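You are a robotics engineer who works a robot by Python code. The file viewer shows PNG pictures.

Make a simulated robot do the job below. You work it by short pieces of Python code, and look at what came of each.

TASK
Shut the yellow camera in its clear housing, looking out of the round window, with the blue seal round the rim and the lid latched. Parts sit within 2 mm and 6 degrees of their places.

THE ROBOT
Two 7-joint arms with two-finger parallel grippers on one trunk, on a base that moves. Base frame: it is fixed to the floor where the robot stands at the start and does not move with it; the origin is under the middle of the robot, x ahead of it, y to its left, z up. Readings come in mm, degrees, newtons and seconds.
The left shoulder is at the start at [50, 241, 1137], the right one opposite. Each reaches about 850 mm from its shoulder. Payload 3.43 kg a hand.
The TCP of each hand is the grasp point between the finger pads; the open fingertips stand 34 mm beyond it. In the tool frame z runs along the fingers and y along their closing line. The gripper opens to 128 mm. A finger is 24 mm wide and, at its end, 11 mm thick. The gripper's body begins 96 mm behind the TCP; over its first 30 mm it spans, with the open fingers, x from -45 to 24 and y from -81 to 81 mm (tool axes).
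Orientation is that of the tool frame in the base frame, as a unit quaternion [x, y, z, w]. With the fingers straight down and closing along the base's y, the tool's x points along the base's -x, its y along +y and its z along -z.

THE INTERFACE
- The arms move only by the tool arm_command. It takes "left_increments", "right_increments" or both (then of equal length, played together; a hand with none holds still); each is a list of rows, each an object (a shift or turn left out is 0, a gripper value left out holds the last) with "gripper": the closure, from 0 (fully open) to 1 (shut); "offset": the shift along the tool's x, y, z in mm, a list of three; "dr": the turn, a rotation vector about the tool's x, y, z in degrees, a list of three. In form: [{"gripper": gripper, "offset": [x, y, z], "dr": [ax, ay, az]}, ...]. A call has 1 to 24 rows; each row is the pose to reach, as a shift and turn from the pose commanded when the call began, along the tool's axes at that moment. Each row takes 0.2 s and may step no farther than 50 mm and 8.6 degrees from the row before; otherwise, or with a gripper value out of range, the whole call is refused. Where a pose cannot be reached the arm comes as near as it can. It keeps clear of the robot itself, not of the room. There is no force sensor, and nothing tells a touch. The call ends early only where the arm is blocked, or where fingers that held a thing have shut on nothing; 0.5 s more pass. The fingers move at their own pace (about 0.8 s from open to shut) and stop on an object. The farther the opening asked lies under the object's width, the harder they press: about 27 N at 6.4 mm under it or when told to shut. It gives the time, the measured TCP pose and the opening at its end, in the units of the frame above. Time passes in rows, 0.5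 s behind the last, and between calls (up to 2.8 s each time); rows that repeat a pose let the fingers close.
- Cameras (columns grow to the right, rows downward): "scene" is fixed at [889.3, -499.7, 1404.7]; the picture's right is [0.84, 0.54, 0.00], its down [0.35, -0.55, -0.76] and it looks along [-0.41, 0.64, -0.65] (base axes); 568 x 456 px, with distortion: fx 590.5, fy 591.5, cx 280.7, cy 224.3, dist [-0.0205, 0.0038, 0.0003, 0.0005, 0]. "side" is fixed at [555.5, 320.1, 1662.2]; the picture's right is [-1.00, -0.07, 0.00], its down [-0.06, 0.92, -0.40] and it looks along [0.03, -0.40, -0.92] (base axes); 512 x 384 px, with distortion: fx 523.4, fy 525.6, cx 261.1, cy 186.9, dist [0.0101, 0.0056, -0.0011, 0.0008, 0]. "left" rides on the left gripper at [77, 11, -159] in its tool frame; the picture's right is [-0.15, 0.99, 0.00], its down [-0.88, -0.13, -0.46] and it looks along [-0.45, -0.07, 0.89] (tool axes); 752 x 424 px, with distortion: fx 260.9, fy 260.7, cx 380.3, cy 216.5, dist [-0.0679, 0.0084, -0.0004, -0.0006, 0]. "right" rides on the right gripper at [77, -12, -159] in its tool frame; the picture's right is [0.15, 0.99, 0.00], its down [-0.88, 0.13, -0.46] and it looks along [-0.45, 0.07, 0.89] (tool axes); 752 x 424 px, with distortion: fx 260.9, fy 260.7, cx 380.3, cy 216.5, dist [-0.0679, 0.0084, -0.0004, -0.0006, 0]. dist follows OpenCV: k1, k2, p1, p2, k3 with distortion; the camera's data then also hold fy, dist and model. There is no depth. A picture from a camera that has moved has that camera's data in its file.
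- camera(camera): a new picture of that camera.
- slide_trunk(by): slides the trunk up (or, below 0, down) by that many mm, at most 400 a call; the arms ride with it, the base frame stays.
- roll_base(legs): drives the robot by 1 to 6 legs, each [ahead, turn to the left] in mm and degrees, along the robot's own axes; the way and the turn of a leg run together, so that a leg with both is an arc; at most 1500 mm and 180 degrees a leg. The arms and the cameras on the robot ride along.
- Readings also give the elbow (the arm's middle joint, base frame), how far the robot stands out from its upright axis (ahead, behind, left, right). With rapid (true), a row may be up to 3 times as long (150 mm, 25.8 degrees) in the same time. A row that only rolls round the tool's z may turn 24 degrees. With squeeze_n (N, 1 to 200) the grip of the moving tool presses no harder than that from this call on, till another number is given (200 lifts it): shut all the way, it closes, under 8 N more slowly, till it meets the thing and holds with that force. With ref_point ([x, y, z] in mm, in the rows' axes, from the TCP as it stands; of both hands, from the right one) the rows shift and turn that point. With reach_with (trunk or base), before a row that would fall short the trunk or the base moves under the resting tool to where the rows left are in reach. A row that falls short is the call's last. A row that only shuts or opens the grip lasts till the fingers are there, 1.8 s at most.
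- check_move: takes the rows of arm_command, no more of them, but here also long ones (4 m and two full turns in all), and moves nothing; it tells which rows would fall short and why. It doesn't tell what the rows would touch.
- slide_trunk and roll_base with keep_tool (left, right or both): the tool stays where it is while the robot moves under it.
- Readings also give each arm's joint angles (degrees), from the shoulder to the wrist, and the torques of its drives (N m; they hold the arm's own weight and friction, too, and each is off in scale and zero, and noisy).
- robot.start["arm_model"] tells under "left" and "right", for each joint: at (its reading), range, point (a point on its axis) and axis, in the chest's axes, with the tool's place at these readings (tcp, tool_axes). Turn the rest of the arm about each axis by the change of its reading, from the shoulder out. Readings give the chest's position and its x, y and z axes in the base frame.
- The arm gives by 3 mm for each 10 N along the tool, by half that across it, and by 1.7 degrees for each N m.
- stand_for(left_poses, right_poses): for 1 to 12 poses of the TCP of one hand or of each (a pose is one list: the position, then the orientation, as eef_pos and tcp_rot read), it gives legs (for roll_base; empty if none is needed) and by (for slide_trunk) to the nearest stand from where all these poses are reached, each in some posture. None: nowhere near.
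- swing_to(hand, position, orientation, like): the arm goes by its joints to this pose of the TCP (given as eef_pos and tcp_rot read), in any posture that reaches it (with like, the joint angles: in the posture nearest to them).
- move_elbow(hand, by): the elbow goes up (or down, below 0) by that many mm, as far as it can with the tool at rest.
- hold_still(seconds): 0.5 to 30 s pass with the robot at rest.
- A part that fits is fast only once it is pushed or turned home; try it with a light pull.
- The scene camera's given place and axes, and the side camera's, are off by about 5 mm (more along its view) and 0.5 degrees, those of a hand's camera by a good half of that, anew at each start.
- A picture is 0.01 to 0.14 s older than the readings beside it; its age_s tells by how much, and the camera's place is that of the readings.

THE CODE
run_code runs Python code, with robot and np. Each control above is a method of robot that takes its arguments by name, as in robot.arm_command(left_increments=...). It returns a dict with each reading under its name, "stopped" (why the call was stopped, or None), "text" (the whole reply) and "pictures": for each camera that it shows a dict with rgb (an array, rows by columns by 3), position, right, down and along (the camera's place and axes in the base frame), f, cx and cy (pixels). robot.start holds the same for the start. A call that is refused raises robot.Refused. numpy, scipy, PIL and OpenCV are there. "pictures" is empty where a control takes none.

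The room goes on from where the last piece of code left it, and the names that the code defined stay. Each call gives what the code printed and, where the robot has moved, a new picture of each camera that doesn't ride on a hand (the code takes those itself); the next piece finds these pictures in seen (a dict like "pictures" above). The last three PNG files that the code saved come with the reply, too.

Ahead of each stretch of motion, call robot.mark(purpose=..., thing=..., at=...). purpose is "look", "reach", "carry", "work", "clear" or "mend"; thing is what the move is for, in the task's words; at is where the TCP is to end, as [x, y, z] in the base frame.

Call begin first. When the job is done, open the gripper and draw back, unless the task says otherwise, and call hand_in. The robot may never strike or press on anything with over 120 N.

Request:
begin()

```text
The code runs in /workdir/runs/start0.
time: 0.0
left_eef_pos: [421.5, 128.6, 1037.2]
left_tcp_rot: [-0.001, 1.0, 0.0, 0.001]
left_grip_width: 128.2
left_joint angles: [105.3, 34.4, -84.1, 103.2, -74.2, 101.0, -108.9]
left_joint torques: [8.73, -1.0, 4.72, -1.56, -0.02, 0.01, -0.05]
left_elbow: [309.6, 401.6, 1212.2]
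right_eef_pos: [411.9, -153.8, 1051.0]
right_tcp_rot: [0.0, 1.0, 0.0, 0.0]
right_grip_width: 128.1
right_joint angles: [92.4, 35.4, -64.6, 105.3, -80.3, 115.2, -107.4]
right_joint torques: [12.23, -0.7, 5.98, -0.89, -0.01, 0.01, -0.09]
right_elbow: [314.9, -406.0, 1158.5]
trunk travel left (down, up): [-309.0, 92.0]
robot x, y, heading: [-1.0, -2.3, 0.0]
stands out: [466.0, 280.0, 460.0, 475.0]
chest position: [-0.7, -0.0, 1138.1]
chest axes: [[1.0, 0.0, 0.0], [0.0, 1.0, 0.0], [0.0, 0.0, 1.0]]
at 0 s; pictures: scene, side
```

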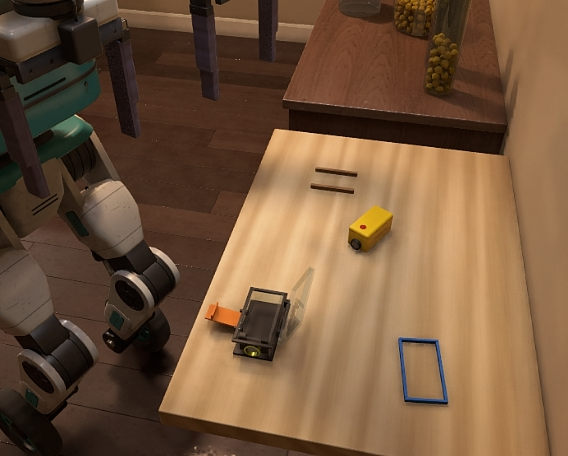

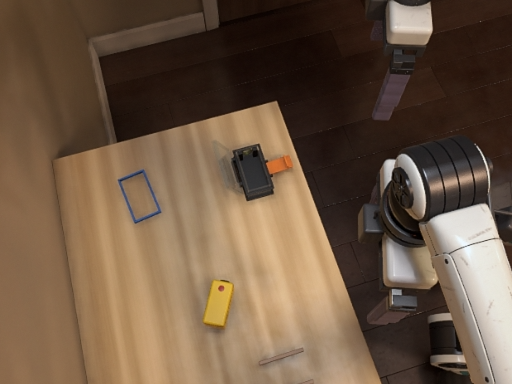

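```python
import cv2, numpy as np
from PIL import Image
print(robot.start.keys())
print(robot.start['arm_model'])
P={}
for c in ['scene','side','left','right']:
    r=robot.camera(camera=c)
    P[c]=r['pictures'][c]
    print(c,{k:v for k,v in P[c].items() if k!='rgb'})
def crop(p,box,s,name):
    im=Image.fromarray(np.array(p['rgb']).astype(np.uint8)).crop(box)
    im=im.resize((im.width*s,im.height*s),Image.BICUBIC); im.save(name)
crop(P['scene'],(195,255,325,375),8,'a.png')
crop(P['side'],(200,125,310,215),9,'b.png')
Image.fromarray(np.vstack([P['left']['rgb'],P['right']['rgb']])).save('c.png')
```

```text
dict_keys(['stopped', 'text', 'time', 'left_eef_pos', 'left_tcp_rot', 'left_grip_width', 'left_joint angles', 'left_joint torques', 'left_elbow', 'right_eef_pos', 'right_tcp_rot', 'right_grip_width', 'right_joint angles', 'right_joint torques', 'right_elbow', 'trunk travel left (down, up)', 'robot x, y, heading', 'stands out', 'chest position', 'chest axes', 'pictures', 'arm_model'])
{'left': {'at': [105.3, 34.36, -84.11, 103.15, -74.18, 100.99, -108.94], 'range': [[-66.0, 170.0], [-23.0, 147.0], [-147.0, 147.0], [2.0, 144.0], [-164.0, 164.0], [-115.0, 115.0], [-172.0, 172.0]], 'point': [[50.0, 176.7, 0.0], [50.0, 241.1, 0.0], [124.0, 293.6, 20.3], [307.1, 399.7, 72.5], [355.7, 317.8, 96.2], [420.9, 128.5, 135.2], [420.9, 128.5, 80.2]], 'axis': [[0.0, -1.0, 0.0], [-0.264, 0.0, 0.9645], [-0.7962, -0.5644, -0.2179], [0.3184, -0.0847, -0.9441], [-0.3197, 0.928, -0.1911], [0.9454, 0.3259, 0.0008], [-0.0009, 0.0002, 1.0]], 'slides': [False, False, False, False, False, False, False], 'tcp': [421.1, 128.5, -100.8], 'tool_axes': [[-1.0, -0.0013, -0.0009], [-0.0013, 1.0, -0.0002], [0.0009, -0.0002, -1.0]]}, 'right': {'at': [92.36, 35.37, -64.6, 105.35, -80.32, 115.16, -107.41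], 'range': [[-66.0, 170.0], [-23.0, 147.0], [-147.0, 147.0], [2.0, 144.0], [-164.0, 164.0], [-115.0, 115.0], [-172.0, 172.0]], 'point': [[50.0, -176.8, 0.0], [50.0, -241.2, 0.0], [125.8, -295.0, 3.1], [312.7, -405.9, 19.4], [357.1, -330.2, 63.3], [412.4, -154.1, 150.0], [412.4, -154.1, 95.0]], 'axis': [[0.0, -1.0, 0.0], [0.0412, 0.0, -0.9991], [0.8147, -0.5789, 0.0336], [-0.2853, -0.3497, 0.8924], [0.2712, 0.8636, 0.4251], [-0.9542, 0.2993, 0.0007], [-0.0007, 0.0001, -1.0]], 'slides': [False, False, False, False, False, False, False], 'tcp': [412.2, -154.0, -86.0], 'tool_axes': [[-1.0, 0.0, 0.0007], [0.0, 1.0, 0.0001], [-0.0007, 0.0001, -1.0]]}}
scene {'position': array([ 889.3, -499.7, 1404.7]), 'right': array([0.8423, 0.539 , 0.    ]), 'down': array([ 0.353 , -0.5516, -0.7557]), 'along': array([-0.4073,  0.6366, -0.6549]), 'f': 590.5, 'cx': 280.7, 'cy': 224.3, 'fy': 591.5, 'dist': array([-0.0205,  0.0038,  0.0003,  0.0005,  0.    ]), 'model': 'radial', 'age_s': 0.053}
side {'position': array([ 555.5,  320.1, 1662.2]), 'right': array([-0.9978, -0.0664,  0.    ]), 'down': array([-0.061 ,  0.9159, -0.3968]), 'along': array([ 0.0264, -0.3959, -0.9179]), 'f': 523.4, 'cx': 261.1, 'cy': 186.9, 'fy': 525.6, 'dist': array([ 0.0101,  0.0056, -0.0011,  0.0008,  0.    ]), 'model': 'radial', 'age_s': 0.037}
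left {'position': array([ 344.1,  139.9, 1196.5]), 'right': array([ 0.1437,  0.9896, -0.    ]), 'down': array([ 0.8806, -0.1278,  0.4564]), 'along': array([ 0.4516, -0.0656, -0.8898]), 'f': 260.9, 'cx': 380.3, 'cy': 216.5, 'fy': 260.7, 'dist': array([-0.0679,  0.0084, -0.0004, -0.0006,  0.    ]), 'model': 'radial', 'age_s': 0.029}
right {'position': array([ 336.5, -164.9, 1210.9]), 'right': array([-0.1466,  0.9892, -0.0012]), 'down': array([0.8806, 0.1309, 0.4554]), 'along': array([ 0.4507,  0.0657, -0.8902]), 'f': 260.9, 'cx': 380.3, 'cy': 216.5, 'fy': 260.7, 'dist': array([-0.0679,  0.0084, -0.0004, -0.0006,  0.    ]), 'model': 'radial', 'age_s': 0.034}
at 0 s; pictures: a.png, b.png, c.png
```

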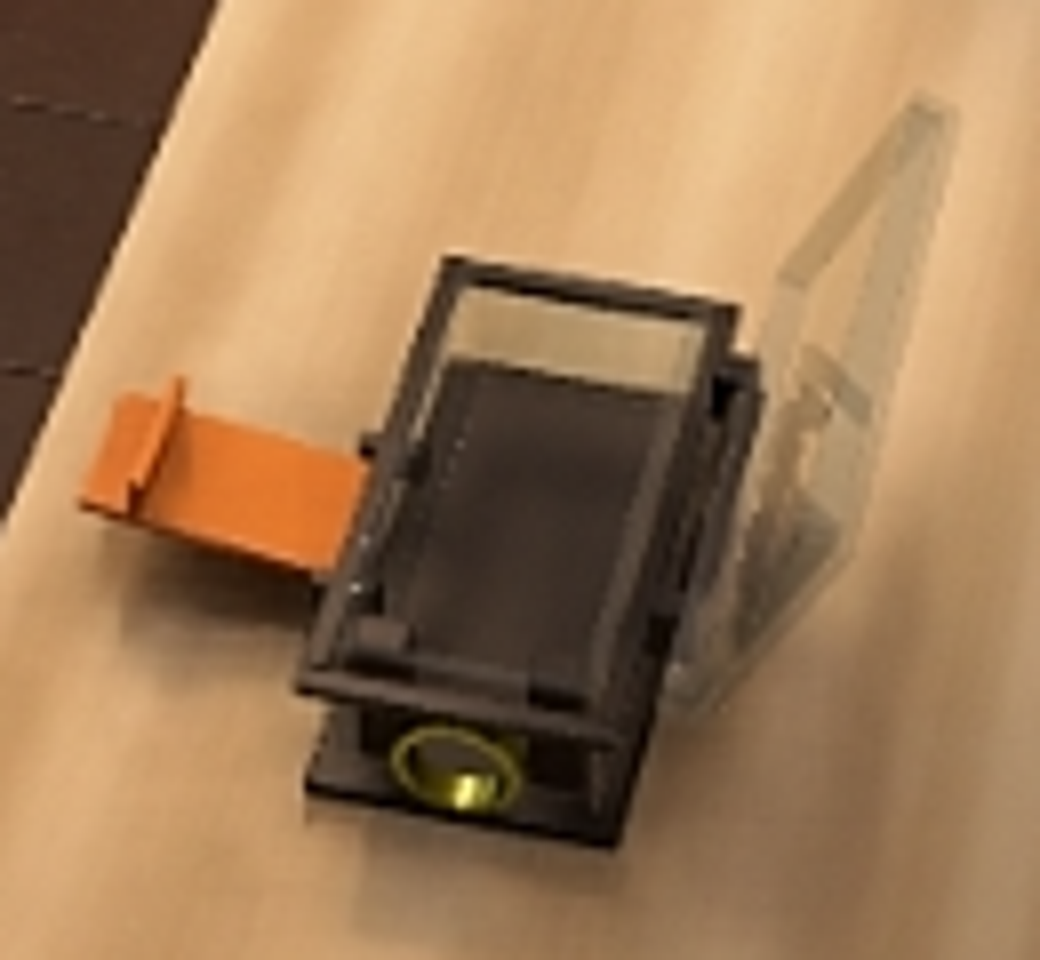

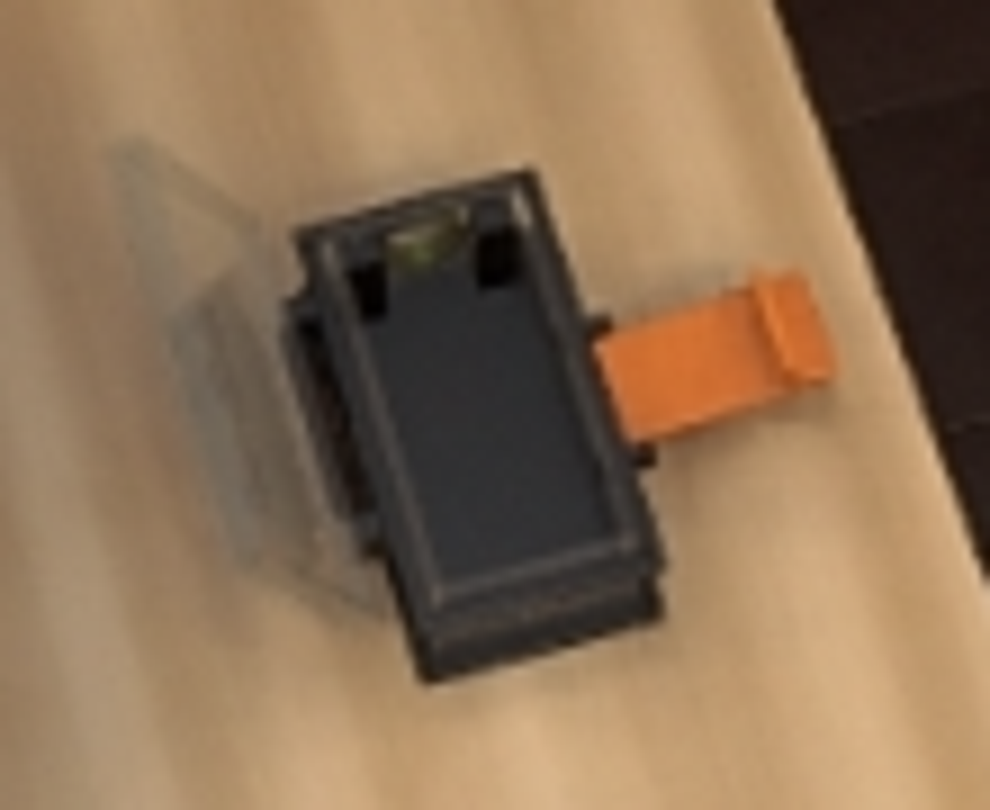

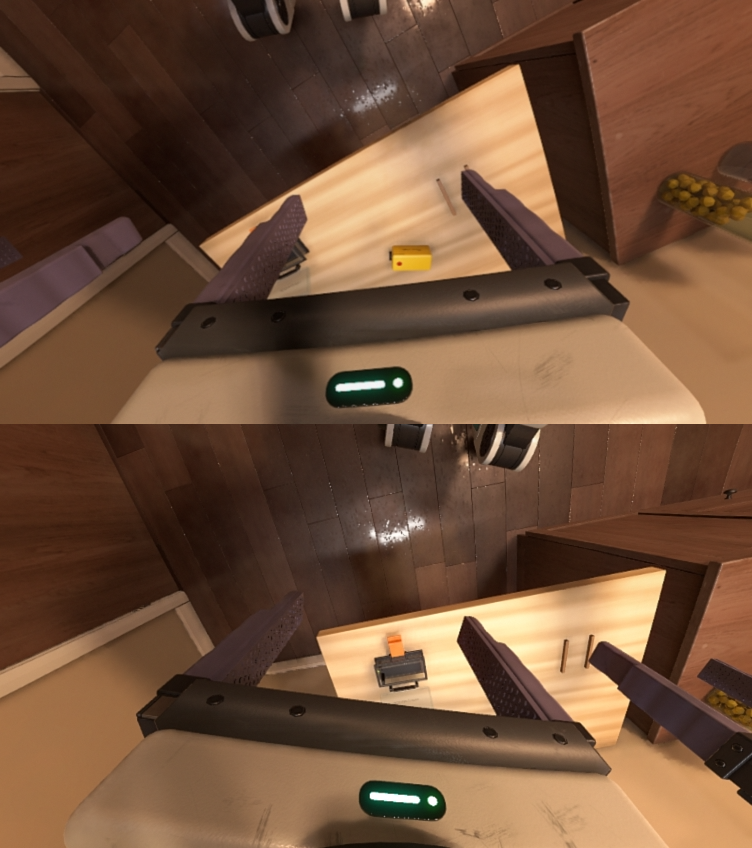

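```python
def cropim(p,box,s):
    im=Image.fromarray(np.array(p['rgb']).astype(np.uint8)).crop(box)
    return im.resize((im.width*s,im.height*s),Image.BICUBIC)
from PIL import ImageDraw
def cropg(p,box,s,name=None,step=10,pts=None,gamma=1.0):
    im=cropim(p,box,s)
    if gamma!=1.0:
        im=Image.fromarray((255*(np.array(im)/255.)**gamma).astype(np.uint8))
    d=ImageDraw.Draw(im)
    for x in range((box[0]//step+1)*step,box[2],step):
        X=(x-box[0]+.5)*s; d.line([(X,0),(X,8)],fill=(0,255,255)); d.text((X+2,8),str(x),fill=(0,255,255))
    for y in range((box[1]//step+1)*step,box[3],step):
        Y=(y-box[1]+.5)*s; d.line([(0,Y),(8,Y)],fill=(0,255,255)); d.text((10,Y-4),str(y),fill=(0,255,255))
    if pts is not None:
        for u,v in pts:
            X=(u-box[0]+.5)*s;Y=(v-box[1]+.5)*s
            d.ellipse([X-2,Y-2,X+2,Y+2],outline=(0,255,0))
    if name: im.save(name)
    return im
def hcat(ims,name):
    W=sum(i.width for i in ims);H=max(i.height for i in ims)
    o=Image.new('RGB',(W,H));x=0
    for i in ims:o.paste(i,(x,0));x+=i.width
    o.save(name)
hcat([cropg(P['scene'],(335,195,405,265),10),cropg(P['side'],(185,268,255,338),10)],'a.png')
hcat([cropg(P['scene'],(385,325,465,415),9),cropg(P['side'],(105,160,175,235),10)],'b.png')
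hcat([cropg(P['right'],(360,200,445,290),9),cropg(P['left'],(375,230,445,290),10)],'c.png')
```

```text
at 0 s; pictures: a.png, b.png, c.png
```

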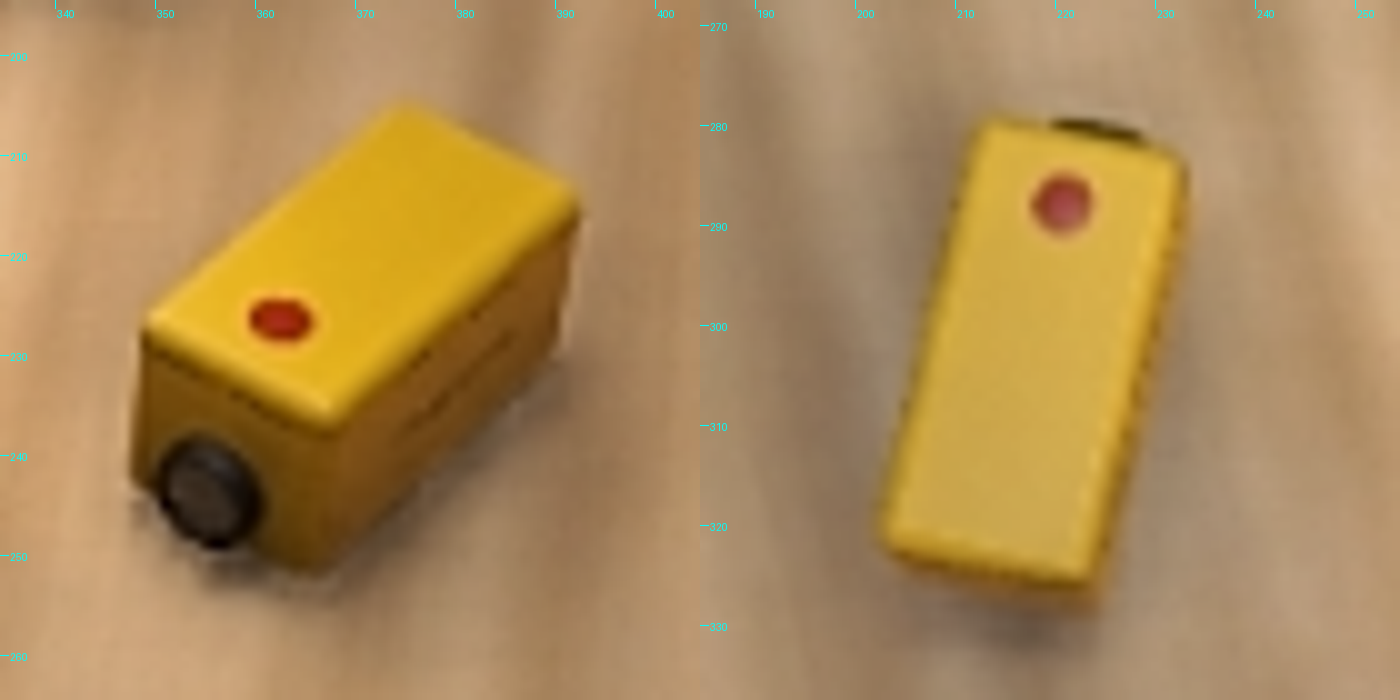

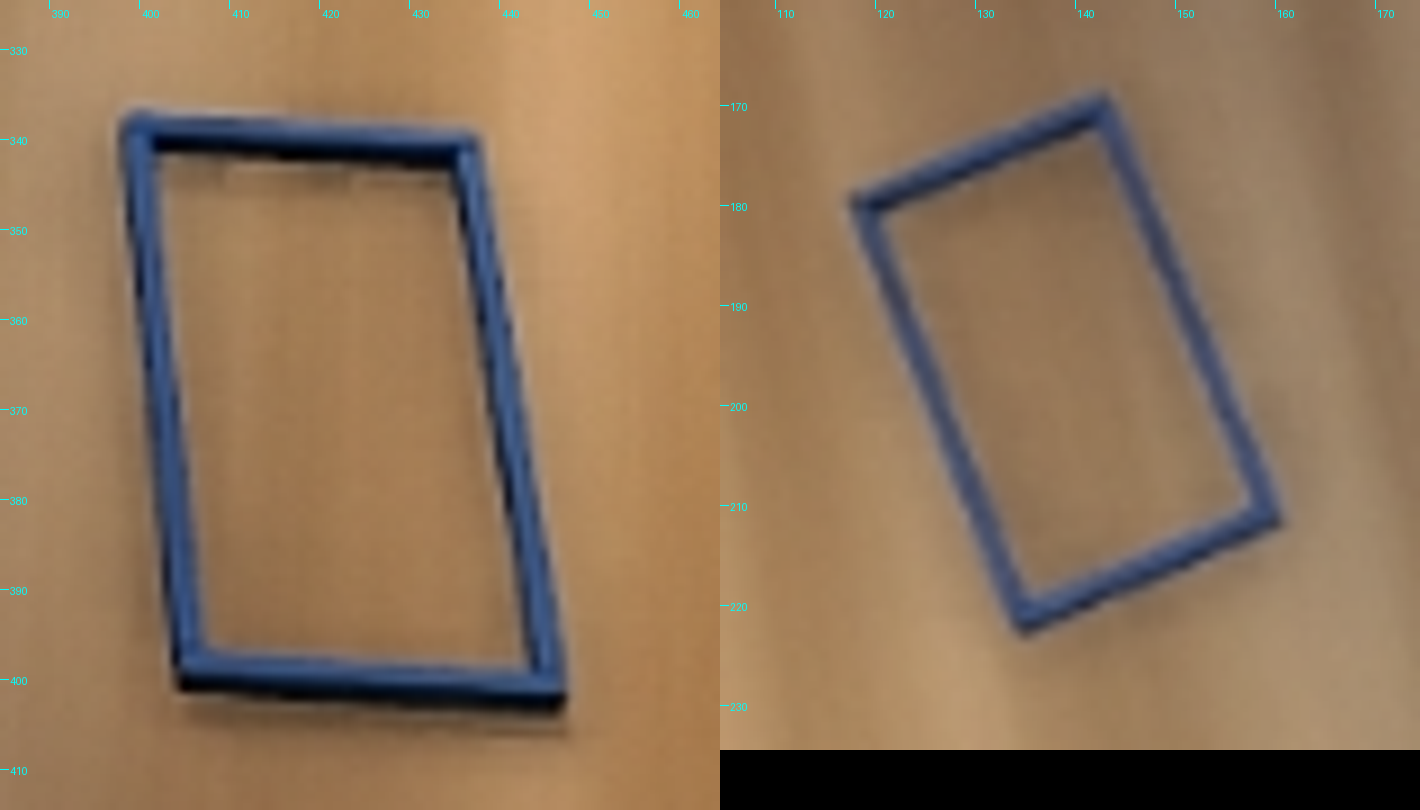

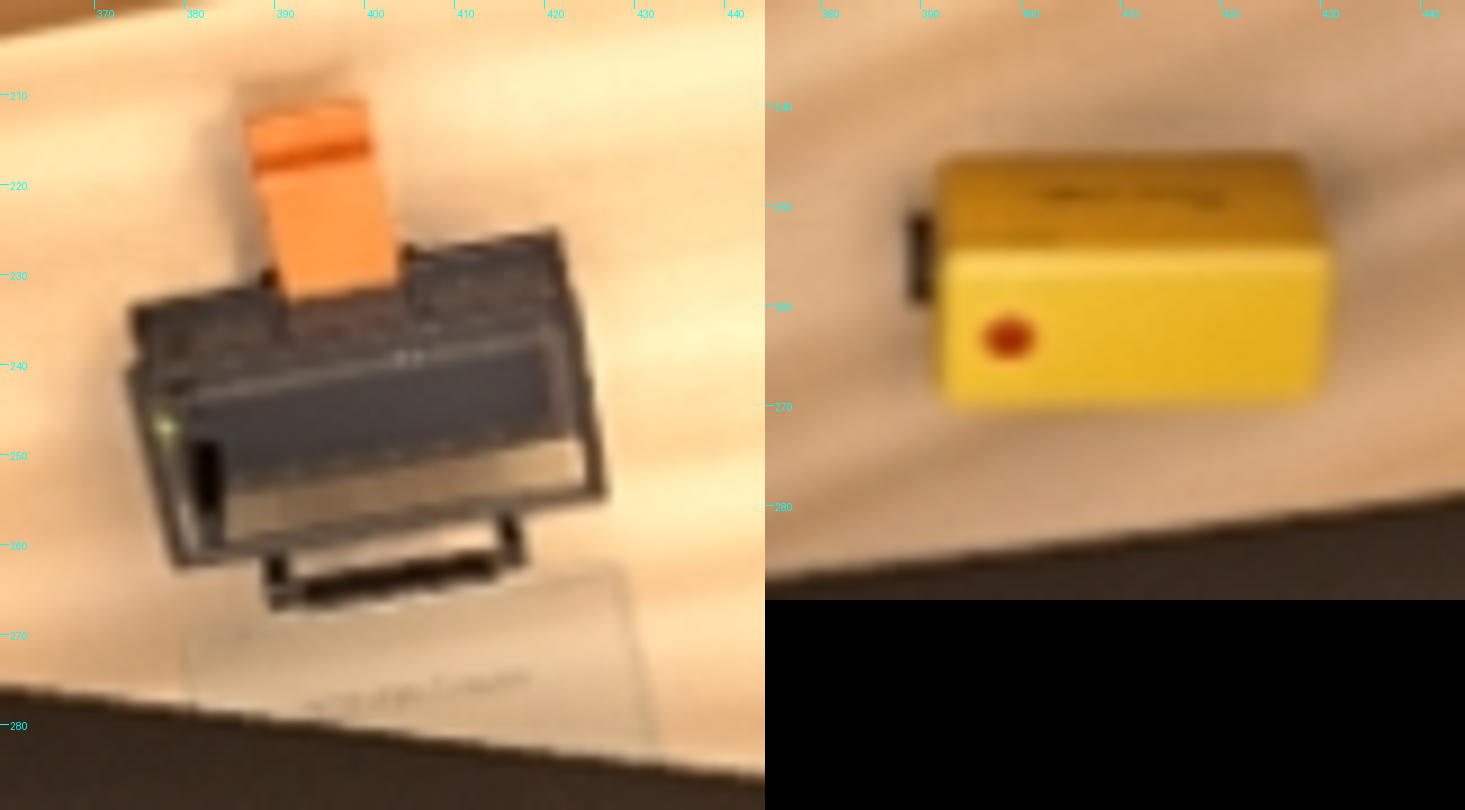

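```python
from scipy.spatial.transform import Rotation as Rot
from scipy.optimize import least_squares
np.set_printoptions(precision=2,suppress=True,linewidth=160)
def Kof(p): return np.array([[p['f'],0,p['cx']],[0,p['fy'],p['cy']],[0,0,1.]])
def Rof(p):
    M=np.array([p['right'],p['down'],p['along']],float); U,_,V=np.linalg.svd(M); return U@V
def proj(p,X):
    X=np.atleast_2d(np.array(X,float)); c=(X-p['position'])@Rof(p).T
    x=c[:,0]/c[:,2];y=c[:,1]/c[:,2];k1,k2,p1,p2,k3=p['dist'];r2=x*x+y*y
    k=1+k1*r2+k2*r2*r2+k3*r2**3
    xd=x*k+2*p1*x*y+p2*(r2+2*x*x); yd=y*k+p1*(r2+2*y*y)+2*p2*x*y
    return np.c_[p['f']*xd+p['cx'],p['fy']*yd+p['cy']]
def ray(p,uv):
    n=cv2.undistortPointsIter(np.array([[uv]],float),Kof(p),np.array(p['dist'],float),None,None,(3,50,1e-9))[0,0]
    d=Rof(p).T@np.array([n[0],n[1],1]); return d/np.linalg.norm(d)
def onz(p,uv,z):
    d=ray(p,uv); return p['position']+d*(z-p['position'][2])/d[2]
def tri(obs):
    A=np.zeros((3,3));b=np.zeros(3)
    for p,uv in obs:
        d=ray(p,uv);M=np.eye(3)-np.outer(d,d);A+=M;b+=M@p['position']
    X=np.linalg.solve(A,b)
    return X,[np.round(proj(p,X)[0]-uv,1) for p,uv in obs]
S,D,L,Rr=P['scene'],P['side'],P['left'],P['right']
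print('red',tri([(S,(362.6,226.4)),(D,(220.7,287.9)),(L,(399,263.3))]))
for a,b in [((399.7,338.3),(159.2,210.8)),((436.3,340.5),(135.2,221.5)),((445.3,400.5),(118.7,179.8)),((405.5,397.8),(142.6,170))]:
    print('seal',tri([(S,a),(D,b)]))
cropg(P['scene'],(195,255,325,375),9,'a.png',gamma=.7)
cropg(P['side'],(200,125,310,215),11,'b.png',gamma=.7)
hcat([cropg(S,(260,115,290,145),8),cropg(S,(145,395,175,425),8),cropg(S,(490,140,520,170),8),cropg(D,(262,87,292,117),8),cropg(D,(40,145,70,175),8)],'c1.png')
hcat([cropg(L,(505,50,535,80),8),cropg(L,(185,230,215,260),8),cropg(Rr,(650,130,680,160),8),cropg(Rr,(303,195,333,225),8)],'c2.png')
i1,i2=Image.open('c1.png'),Image.open('c2.png');o=Image.new('RGB',(1200,480));o.paste(i1,(0,0));o.paste(i2,(0,240));o.save('c.png')
import os;os.remove('c1.png');os.remove('c2.png')
```

```text
red (array([632.9 , 134.24, 818.16]), [array([ 1.3, -0.1]), array([ 0.5, -2.2]), array([ 1.3, -1. ])])
seal (array([759.01,  -1.63, 781.33]), [array([1.3, 0.1]), array([ 0.9, -0.2])])
seal (array([800.05,  21.39, 780.29]), [array([0.5, 0. ]), array([ 0.3, -0.1])])
seal (array([843.16, -57.46, 779.72]), [array([1. , 0.1]), array([ 0.6, -0.1])])
seal (array([801.64, -80.06, 780.38]), [array([1.3, 0.2]), array([ 0.9, -0.2])])
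at 0 s; pictures: a.png, b.png, c.png
```

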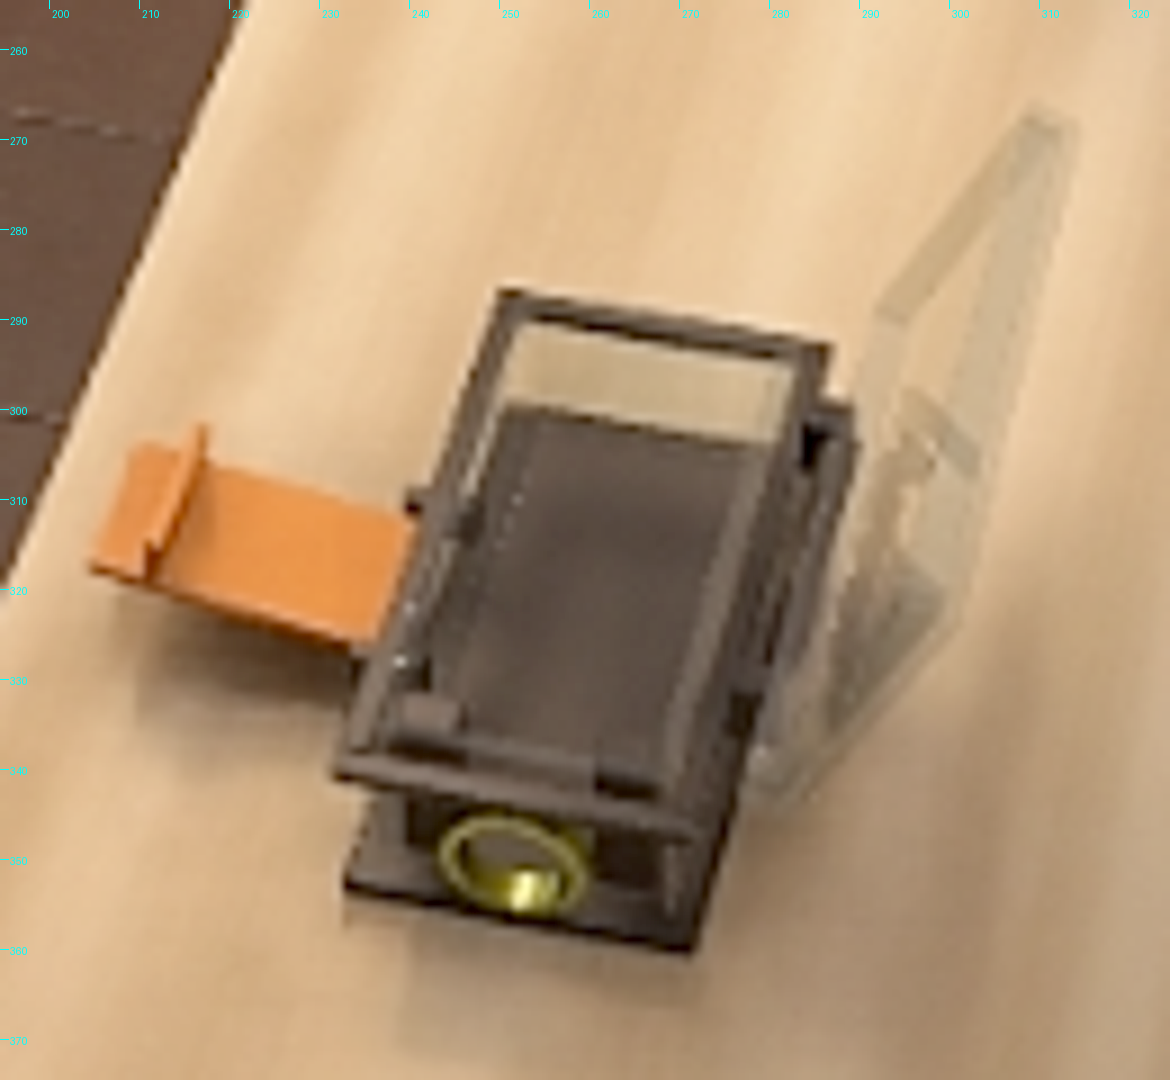

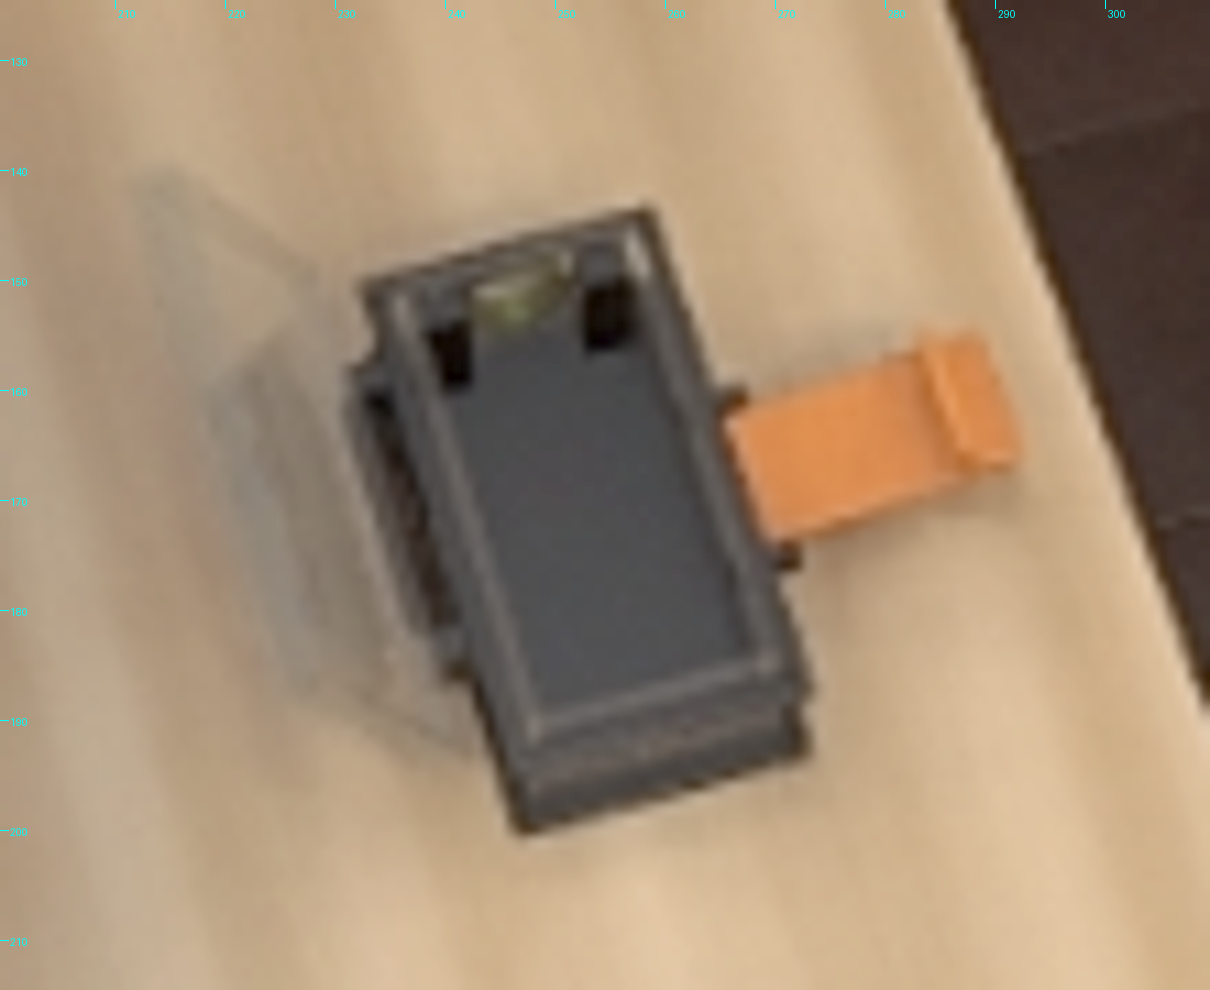

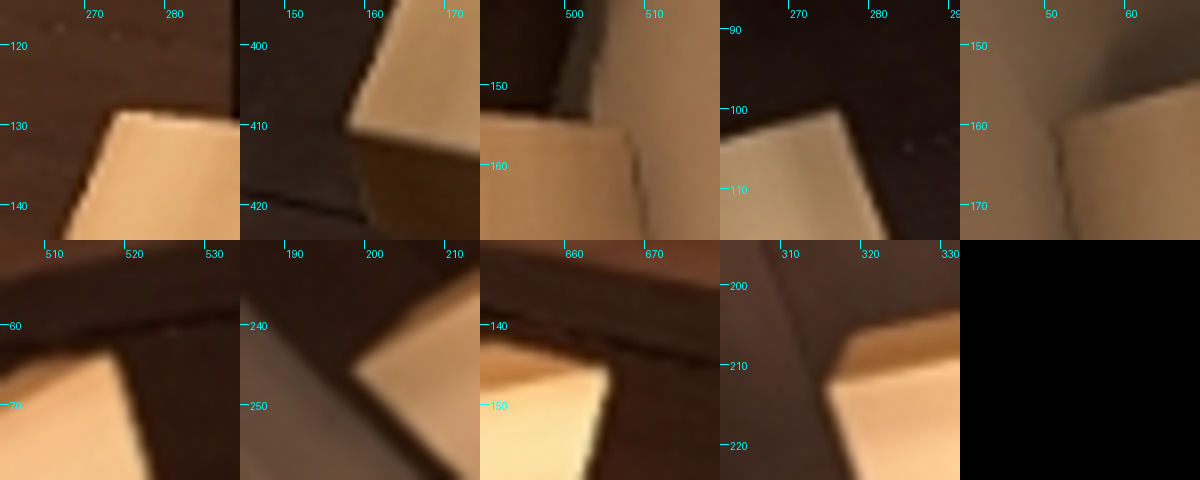

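```python
pts={
'tabNL':[('S',(273.8,128.3)),('L',(518.7,63.7)),('R',(665.8,145.6))],
'tabNR':[('S',(157.8,410.3)),('D',(276.2,100.1)),('L',(198.3,245.8)),('R',(315.7,212.8))],
'red':[('S',(362.6,226.4)),('D',(220.7,287.9)),('L',(399,263.3))],
's1':[('S',(399.7,338.3)),('D',(159.2,210.8))],'s2':[('S',(436.3,340.5)),('D',(135.2,221.5))],
's3':[('S',(445.3,400.5)),('D',(118.7,179.8))],'s4':[('S',(405.5,397.8)),('D',(142.6,170))],
'fl_latch_win':[('S',(231.1,339.8)),('D',(258.8,143.0)),('R',(373.4,240.8))],
'fl_latch_back':[('S',(249.8,286.4)),('D',(273.8,186.6))],
'fl_hinge_back':[('S',(287.3,292.7)),('R',(427.1,254.6))],
'fl_hinge_win':[('S',(273,347.5)),('D',(232,150.2)),('R',(378.8,263))],
'base_latch_win':[('S',(232.5,353.8)),('R',(373.7,233.3))],
'base_latch_back':[('D',(273.6,193.2)),('R',(421.5,224.8))],
'latch_tip_win':[('S',(204.3,317.5)),('D',(288.7,154.5)),('R',(386.5,212.7))],
'latch_tip_back':[('S',(209.3,303.7)),('D',(292.4,166.6)),('R',(400.2,210.3))],
'hook_win':[('S',(211.2,314.3)),('D',(283.2,154.7))],
'hook_back':[('S',(217,301.6)),('D',(287.2,166.5))],
'lid_top_back':[('S',(314.3,268)),('D',(224.5,187.5))],
'lid_top_win':[('S',(301.5,323.5)),('D',(211,141))],
'hinge_back':[('S',(289.5,299.5)),('D',(239.5,185.5)),('R',(418.2,262.3))],
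'lpiv_back':[('S',(240,309.5)),('D',(272,175.5)),('R',(405,227))],
'cam1':[('S',(348.5,226.3)),('D',(233.2,282.5)),('L',(392.3,254.8))],
'cam2':[('S',(367.5,236.8)),('D',(212.3,278.8)),('L',(392,270.5))],
'cam3':[('S',(393,213.8)),('D',(202.3,322)),('L',(430.3,269.8))],
'cam4':[('S',(375,204)),('D',(223.5,325.8)),('L',(431.5,254))],
}
C={'S':S,'D':D,'L':L,'R':Rr}
X={}
for k,v in pts.items():
    X[k],e=tri([(C[c],uv) for c,uv in v]);print(k,X[k],e)
```

```text
tabNL [341.34 334.06 788.89] [array([ 0.7, -0. ]), array([-1.1,  0. ]), array([ 0.9, -0.4])]
tabNR [ 563.52 -252.11  781.5 ] [array([ 4.1, -0.7]), array([ 0.1, -2.2]), array([-0.1, -1.8]), array([-0. , -0.1])]
red [632.9  134.24 818.16] [array([ 1.3, -0.1]), array([ 0.5, -2.2]), array([ 1.3, -1. ])]
s1 [759.01  -1.63 781.33] [array([1.3, 0.1]), array([ 0.9, -0.2])]
s2 [800.05  21.39 780.29] [array([0.5, 0. ]), array([ 0.3, -0.1])]
s3 [843.16 -57.46 779.72] [array([1. , 0.1]), array([ 0.6, -0.1])]
s4 [801.64 -80.06 780.38] [array([1.3, 0.2]), array([ 0.9, -0.2])]
fl_latch_win [ 588.79 -139.18  808.61] [array([2.9, 0.4]), array([ 0.8, -1.8]), array([ 0.8, -1. ])]
fl_latch_back [555.22 -51.69 808.08] [array([1.9, 0.4]), array([ 1.3, -0.6])]
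fl_hinge_back [604.33 -37.65 812.27] [array([ 0.1, -0.1]), array([-0., -0.])]
fl_hinge_win [ 637.95 -121.23  807.57] [array([1.5, 0.6]), array([ 0.3, -1.6]), array([ 1.2, -0.8])]
base_latch_win [ 588.5  -141.93  784.99] [array([ 1. , -0.7]), array([-0.6, -0.5])]
base_latch_back [559.16 -51.82 778.51] [array([-1. , -0.9]), array([ 0.9, -0.9])]
latch_tip_win [ 532.88 -123.66  800.12] [array([2.7, 0.4]), array([ 0.6, -1.9]), array([ 0.9, -1.2])]
latch_tip_back [ 524.48 -100.46  799.8 ] [array([3.4, 0.6]), array([ 0.9, -2.3]), array([ 1.1, -1.4])]
hook_win [ 540.71 -118.01  805.5 ] [array([2.8, 0.7]), array([ 1.8, -0.9])]
hook_back [532.48 -95.23 803.97] [array([2.5, 0.6]), array([ 1.7, -0.8])]
lid_top_back [637.11 -20.79 862.27] [array([1.8, 0.3]), array([ 1.3, -0.5])]
lid_top_win [ 669.3  -106.97  860.31] [array([1.6, 0.3]), array([ 1. , -0.4])]
hinge_back [617.99 -49.07 816.35] [array([2. , 0.6]), array([ 0.2, -2.2]), array([ 1.6, -1.2])]
lpiv_back [560.89 -83.15 792.69] [array([2.2, 1.2]), array([ 0.8, -2.1]), array([ 1.7, -0.8])]
cam1 [613.8  124.24 816.75] [array([ 1. , -0.1]), array([ 0.3, -1.9]), array([ 1.1, -0.9])]
cam2 [648.55 119.68 816.07] [array([ 1.3, -0.2]), array([ 0.3, -2.2]), array([ 1.2, -1.2])]
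cam3 [657.79 189.64 815.5 ] [array([ 1.1, -0.2]), array([ 0.1, -2.2]), array([ 1.2, -1.2])]
cam4 [623.48 193.93 816.23] [array([0.3, 0.2]), array([ 0.1, -1.9]), array([ 1.5, -0.6])]
at 0 s; pictures: none, as the robot has not moved
```

```python
print('far corner',onz(D,(51,160),780),onz(S,(507,155.5),780))
print('jar base',tri([(S,(437,90)),(L,(672,187))]))
print('sideboard corner',tri([(S,(283,100)),(L,(580,33)),(Rr,(718,138))]))
print('wheelL',tri([(S,(140,325)),(D,(447,345)),(L,(365,0))]))
print('knee L',tri([(S,(112,190)),(D,(385,270))]))
def qyaw(yaw): # fingers down, tool -x pointing along heading yaw
    return (Rot.from_euler('z',yaw,degrees=True)*Rot.from_quat([0,1,0,0]))
def pose(p,R): return [float(v) for v in list(p)+list(R.as_quat())]
r=robot.stand_for(left_poses=[pose((636,157,845),qyaw(-8)),pose((597,-88,848),qyaw(20)),pose((597,-88,920),qyaw(20))],right_poses=[pose((801,-30,814),qyaw(28)),pose((801,-30,900),qyaw(28)),pose((597,-88,845),qyaw(20))])
print(r['text'])
cropg(S,(0,0,284,456),3,'a.png',step=50,gamma=.6)
cropg(D,(256,0,512,384),3,'b.png',step=50,gamma=.6)
Image.fromarray((255*(np.vstack([L['rgb'],Rr['rgb']])/255.)**.55).astype(np.uint8)).resize((1128,1272)).save('c.png')
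```

```text
far corner [977.71 -88.64 780.  ] [751.69 501.31 780.  ]
jar base (array([560.66, 623.68, 803.78]), [array([-0.4,  0.6]), array([0.9, 0.4])])
sideboard corner (array([313.02, 408.34, 804.96]), [array([-0.3,  1.2]), array([-0.3, -0.1]), array([2.3, 0.5])])
wheelL (array([ 88.3 , 121.39, 242.67]), [array([ 5.6, -0. ]), array([-2.2, -0.6]), array([-3.4, -5.9])])
knee L (array([302.38,  35.49, 795.62]), [array([44.6,  8.9]), array([ 34. , -25.6])])
legs: [[300.0, 0.0], [0.0, 15.0]]
by: 0.0
at 0 s; pictures: scene, side, a.png, b.png, c.png
```

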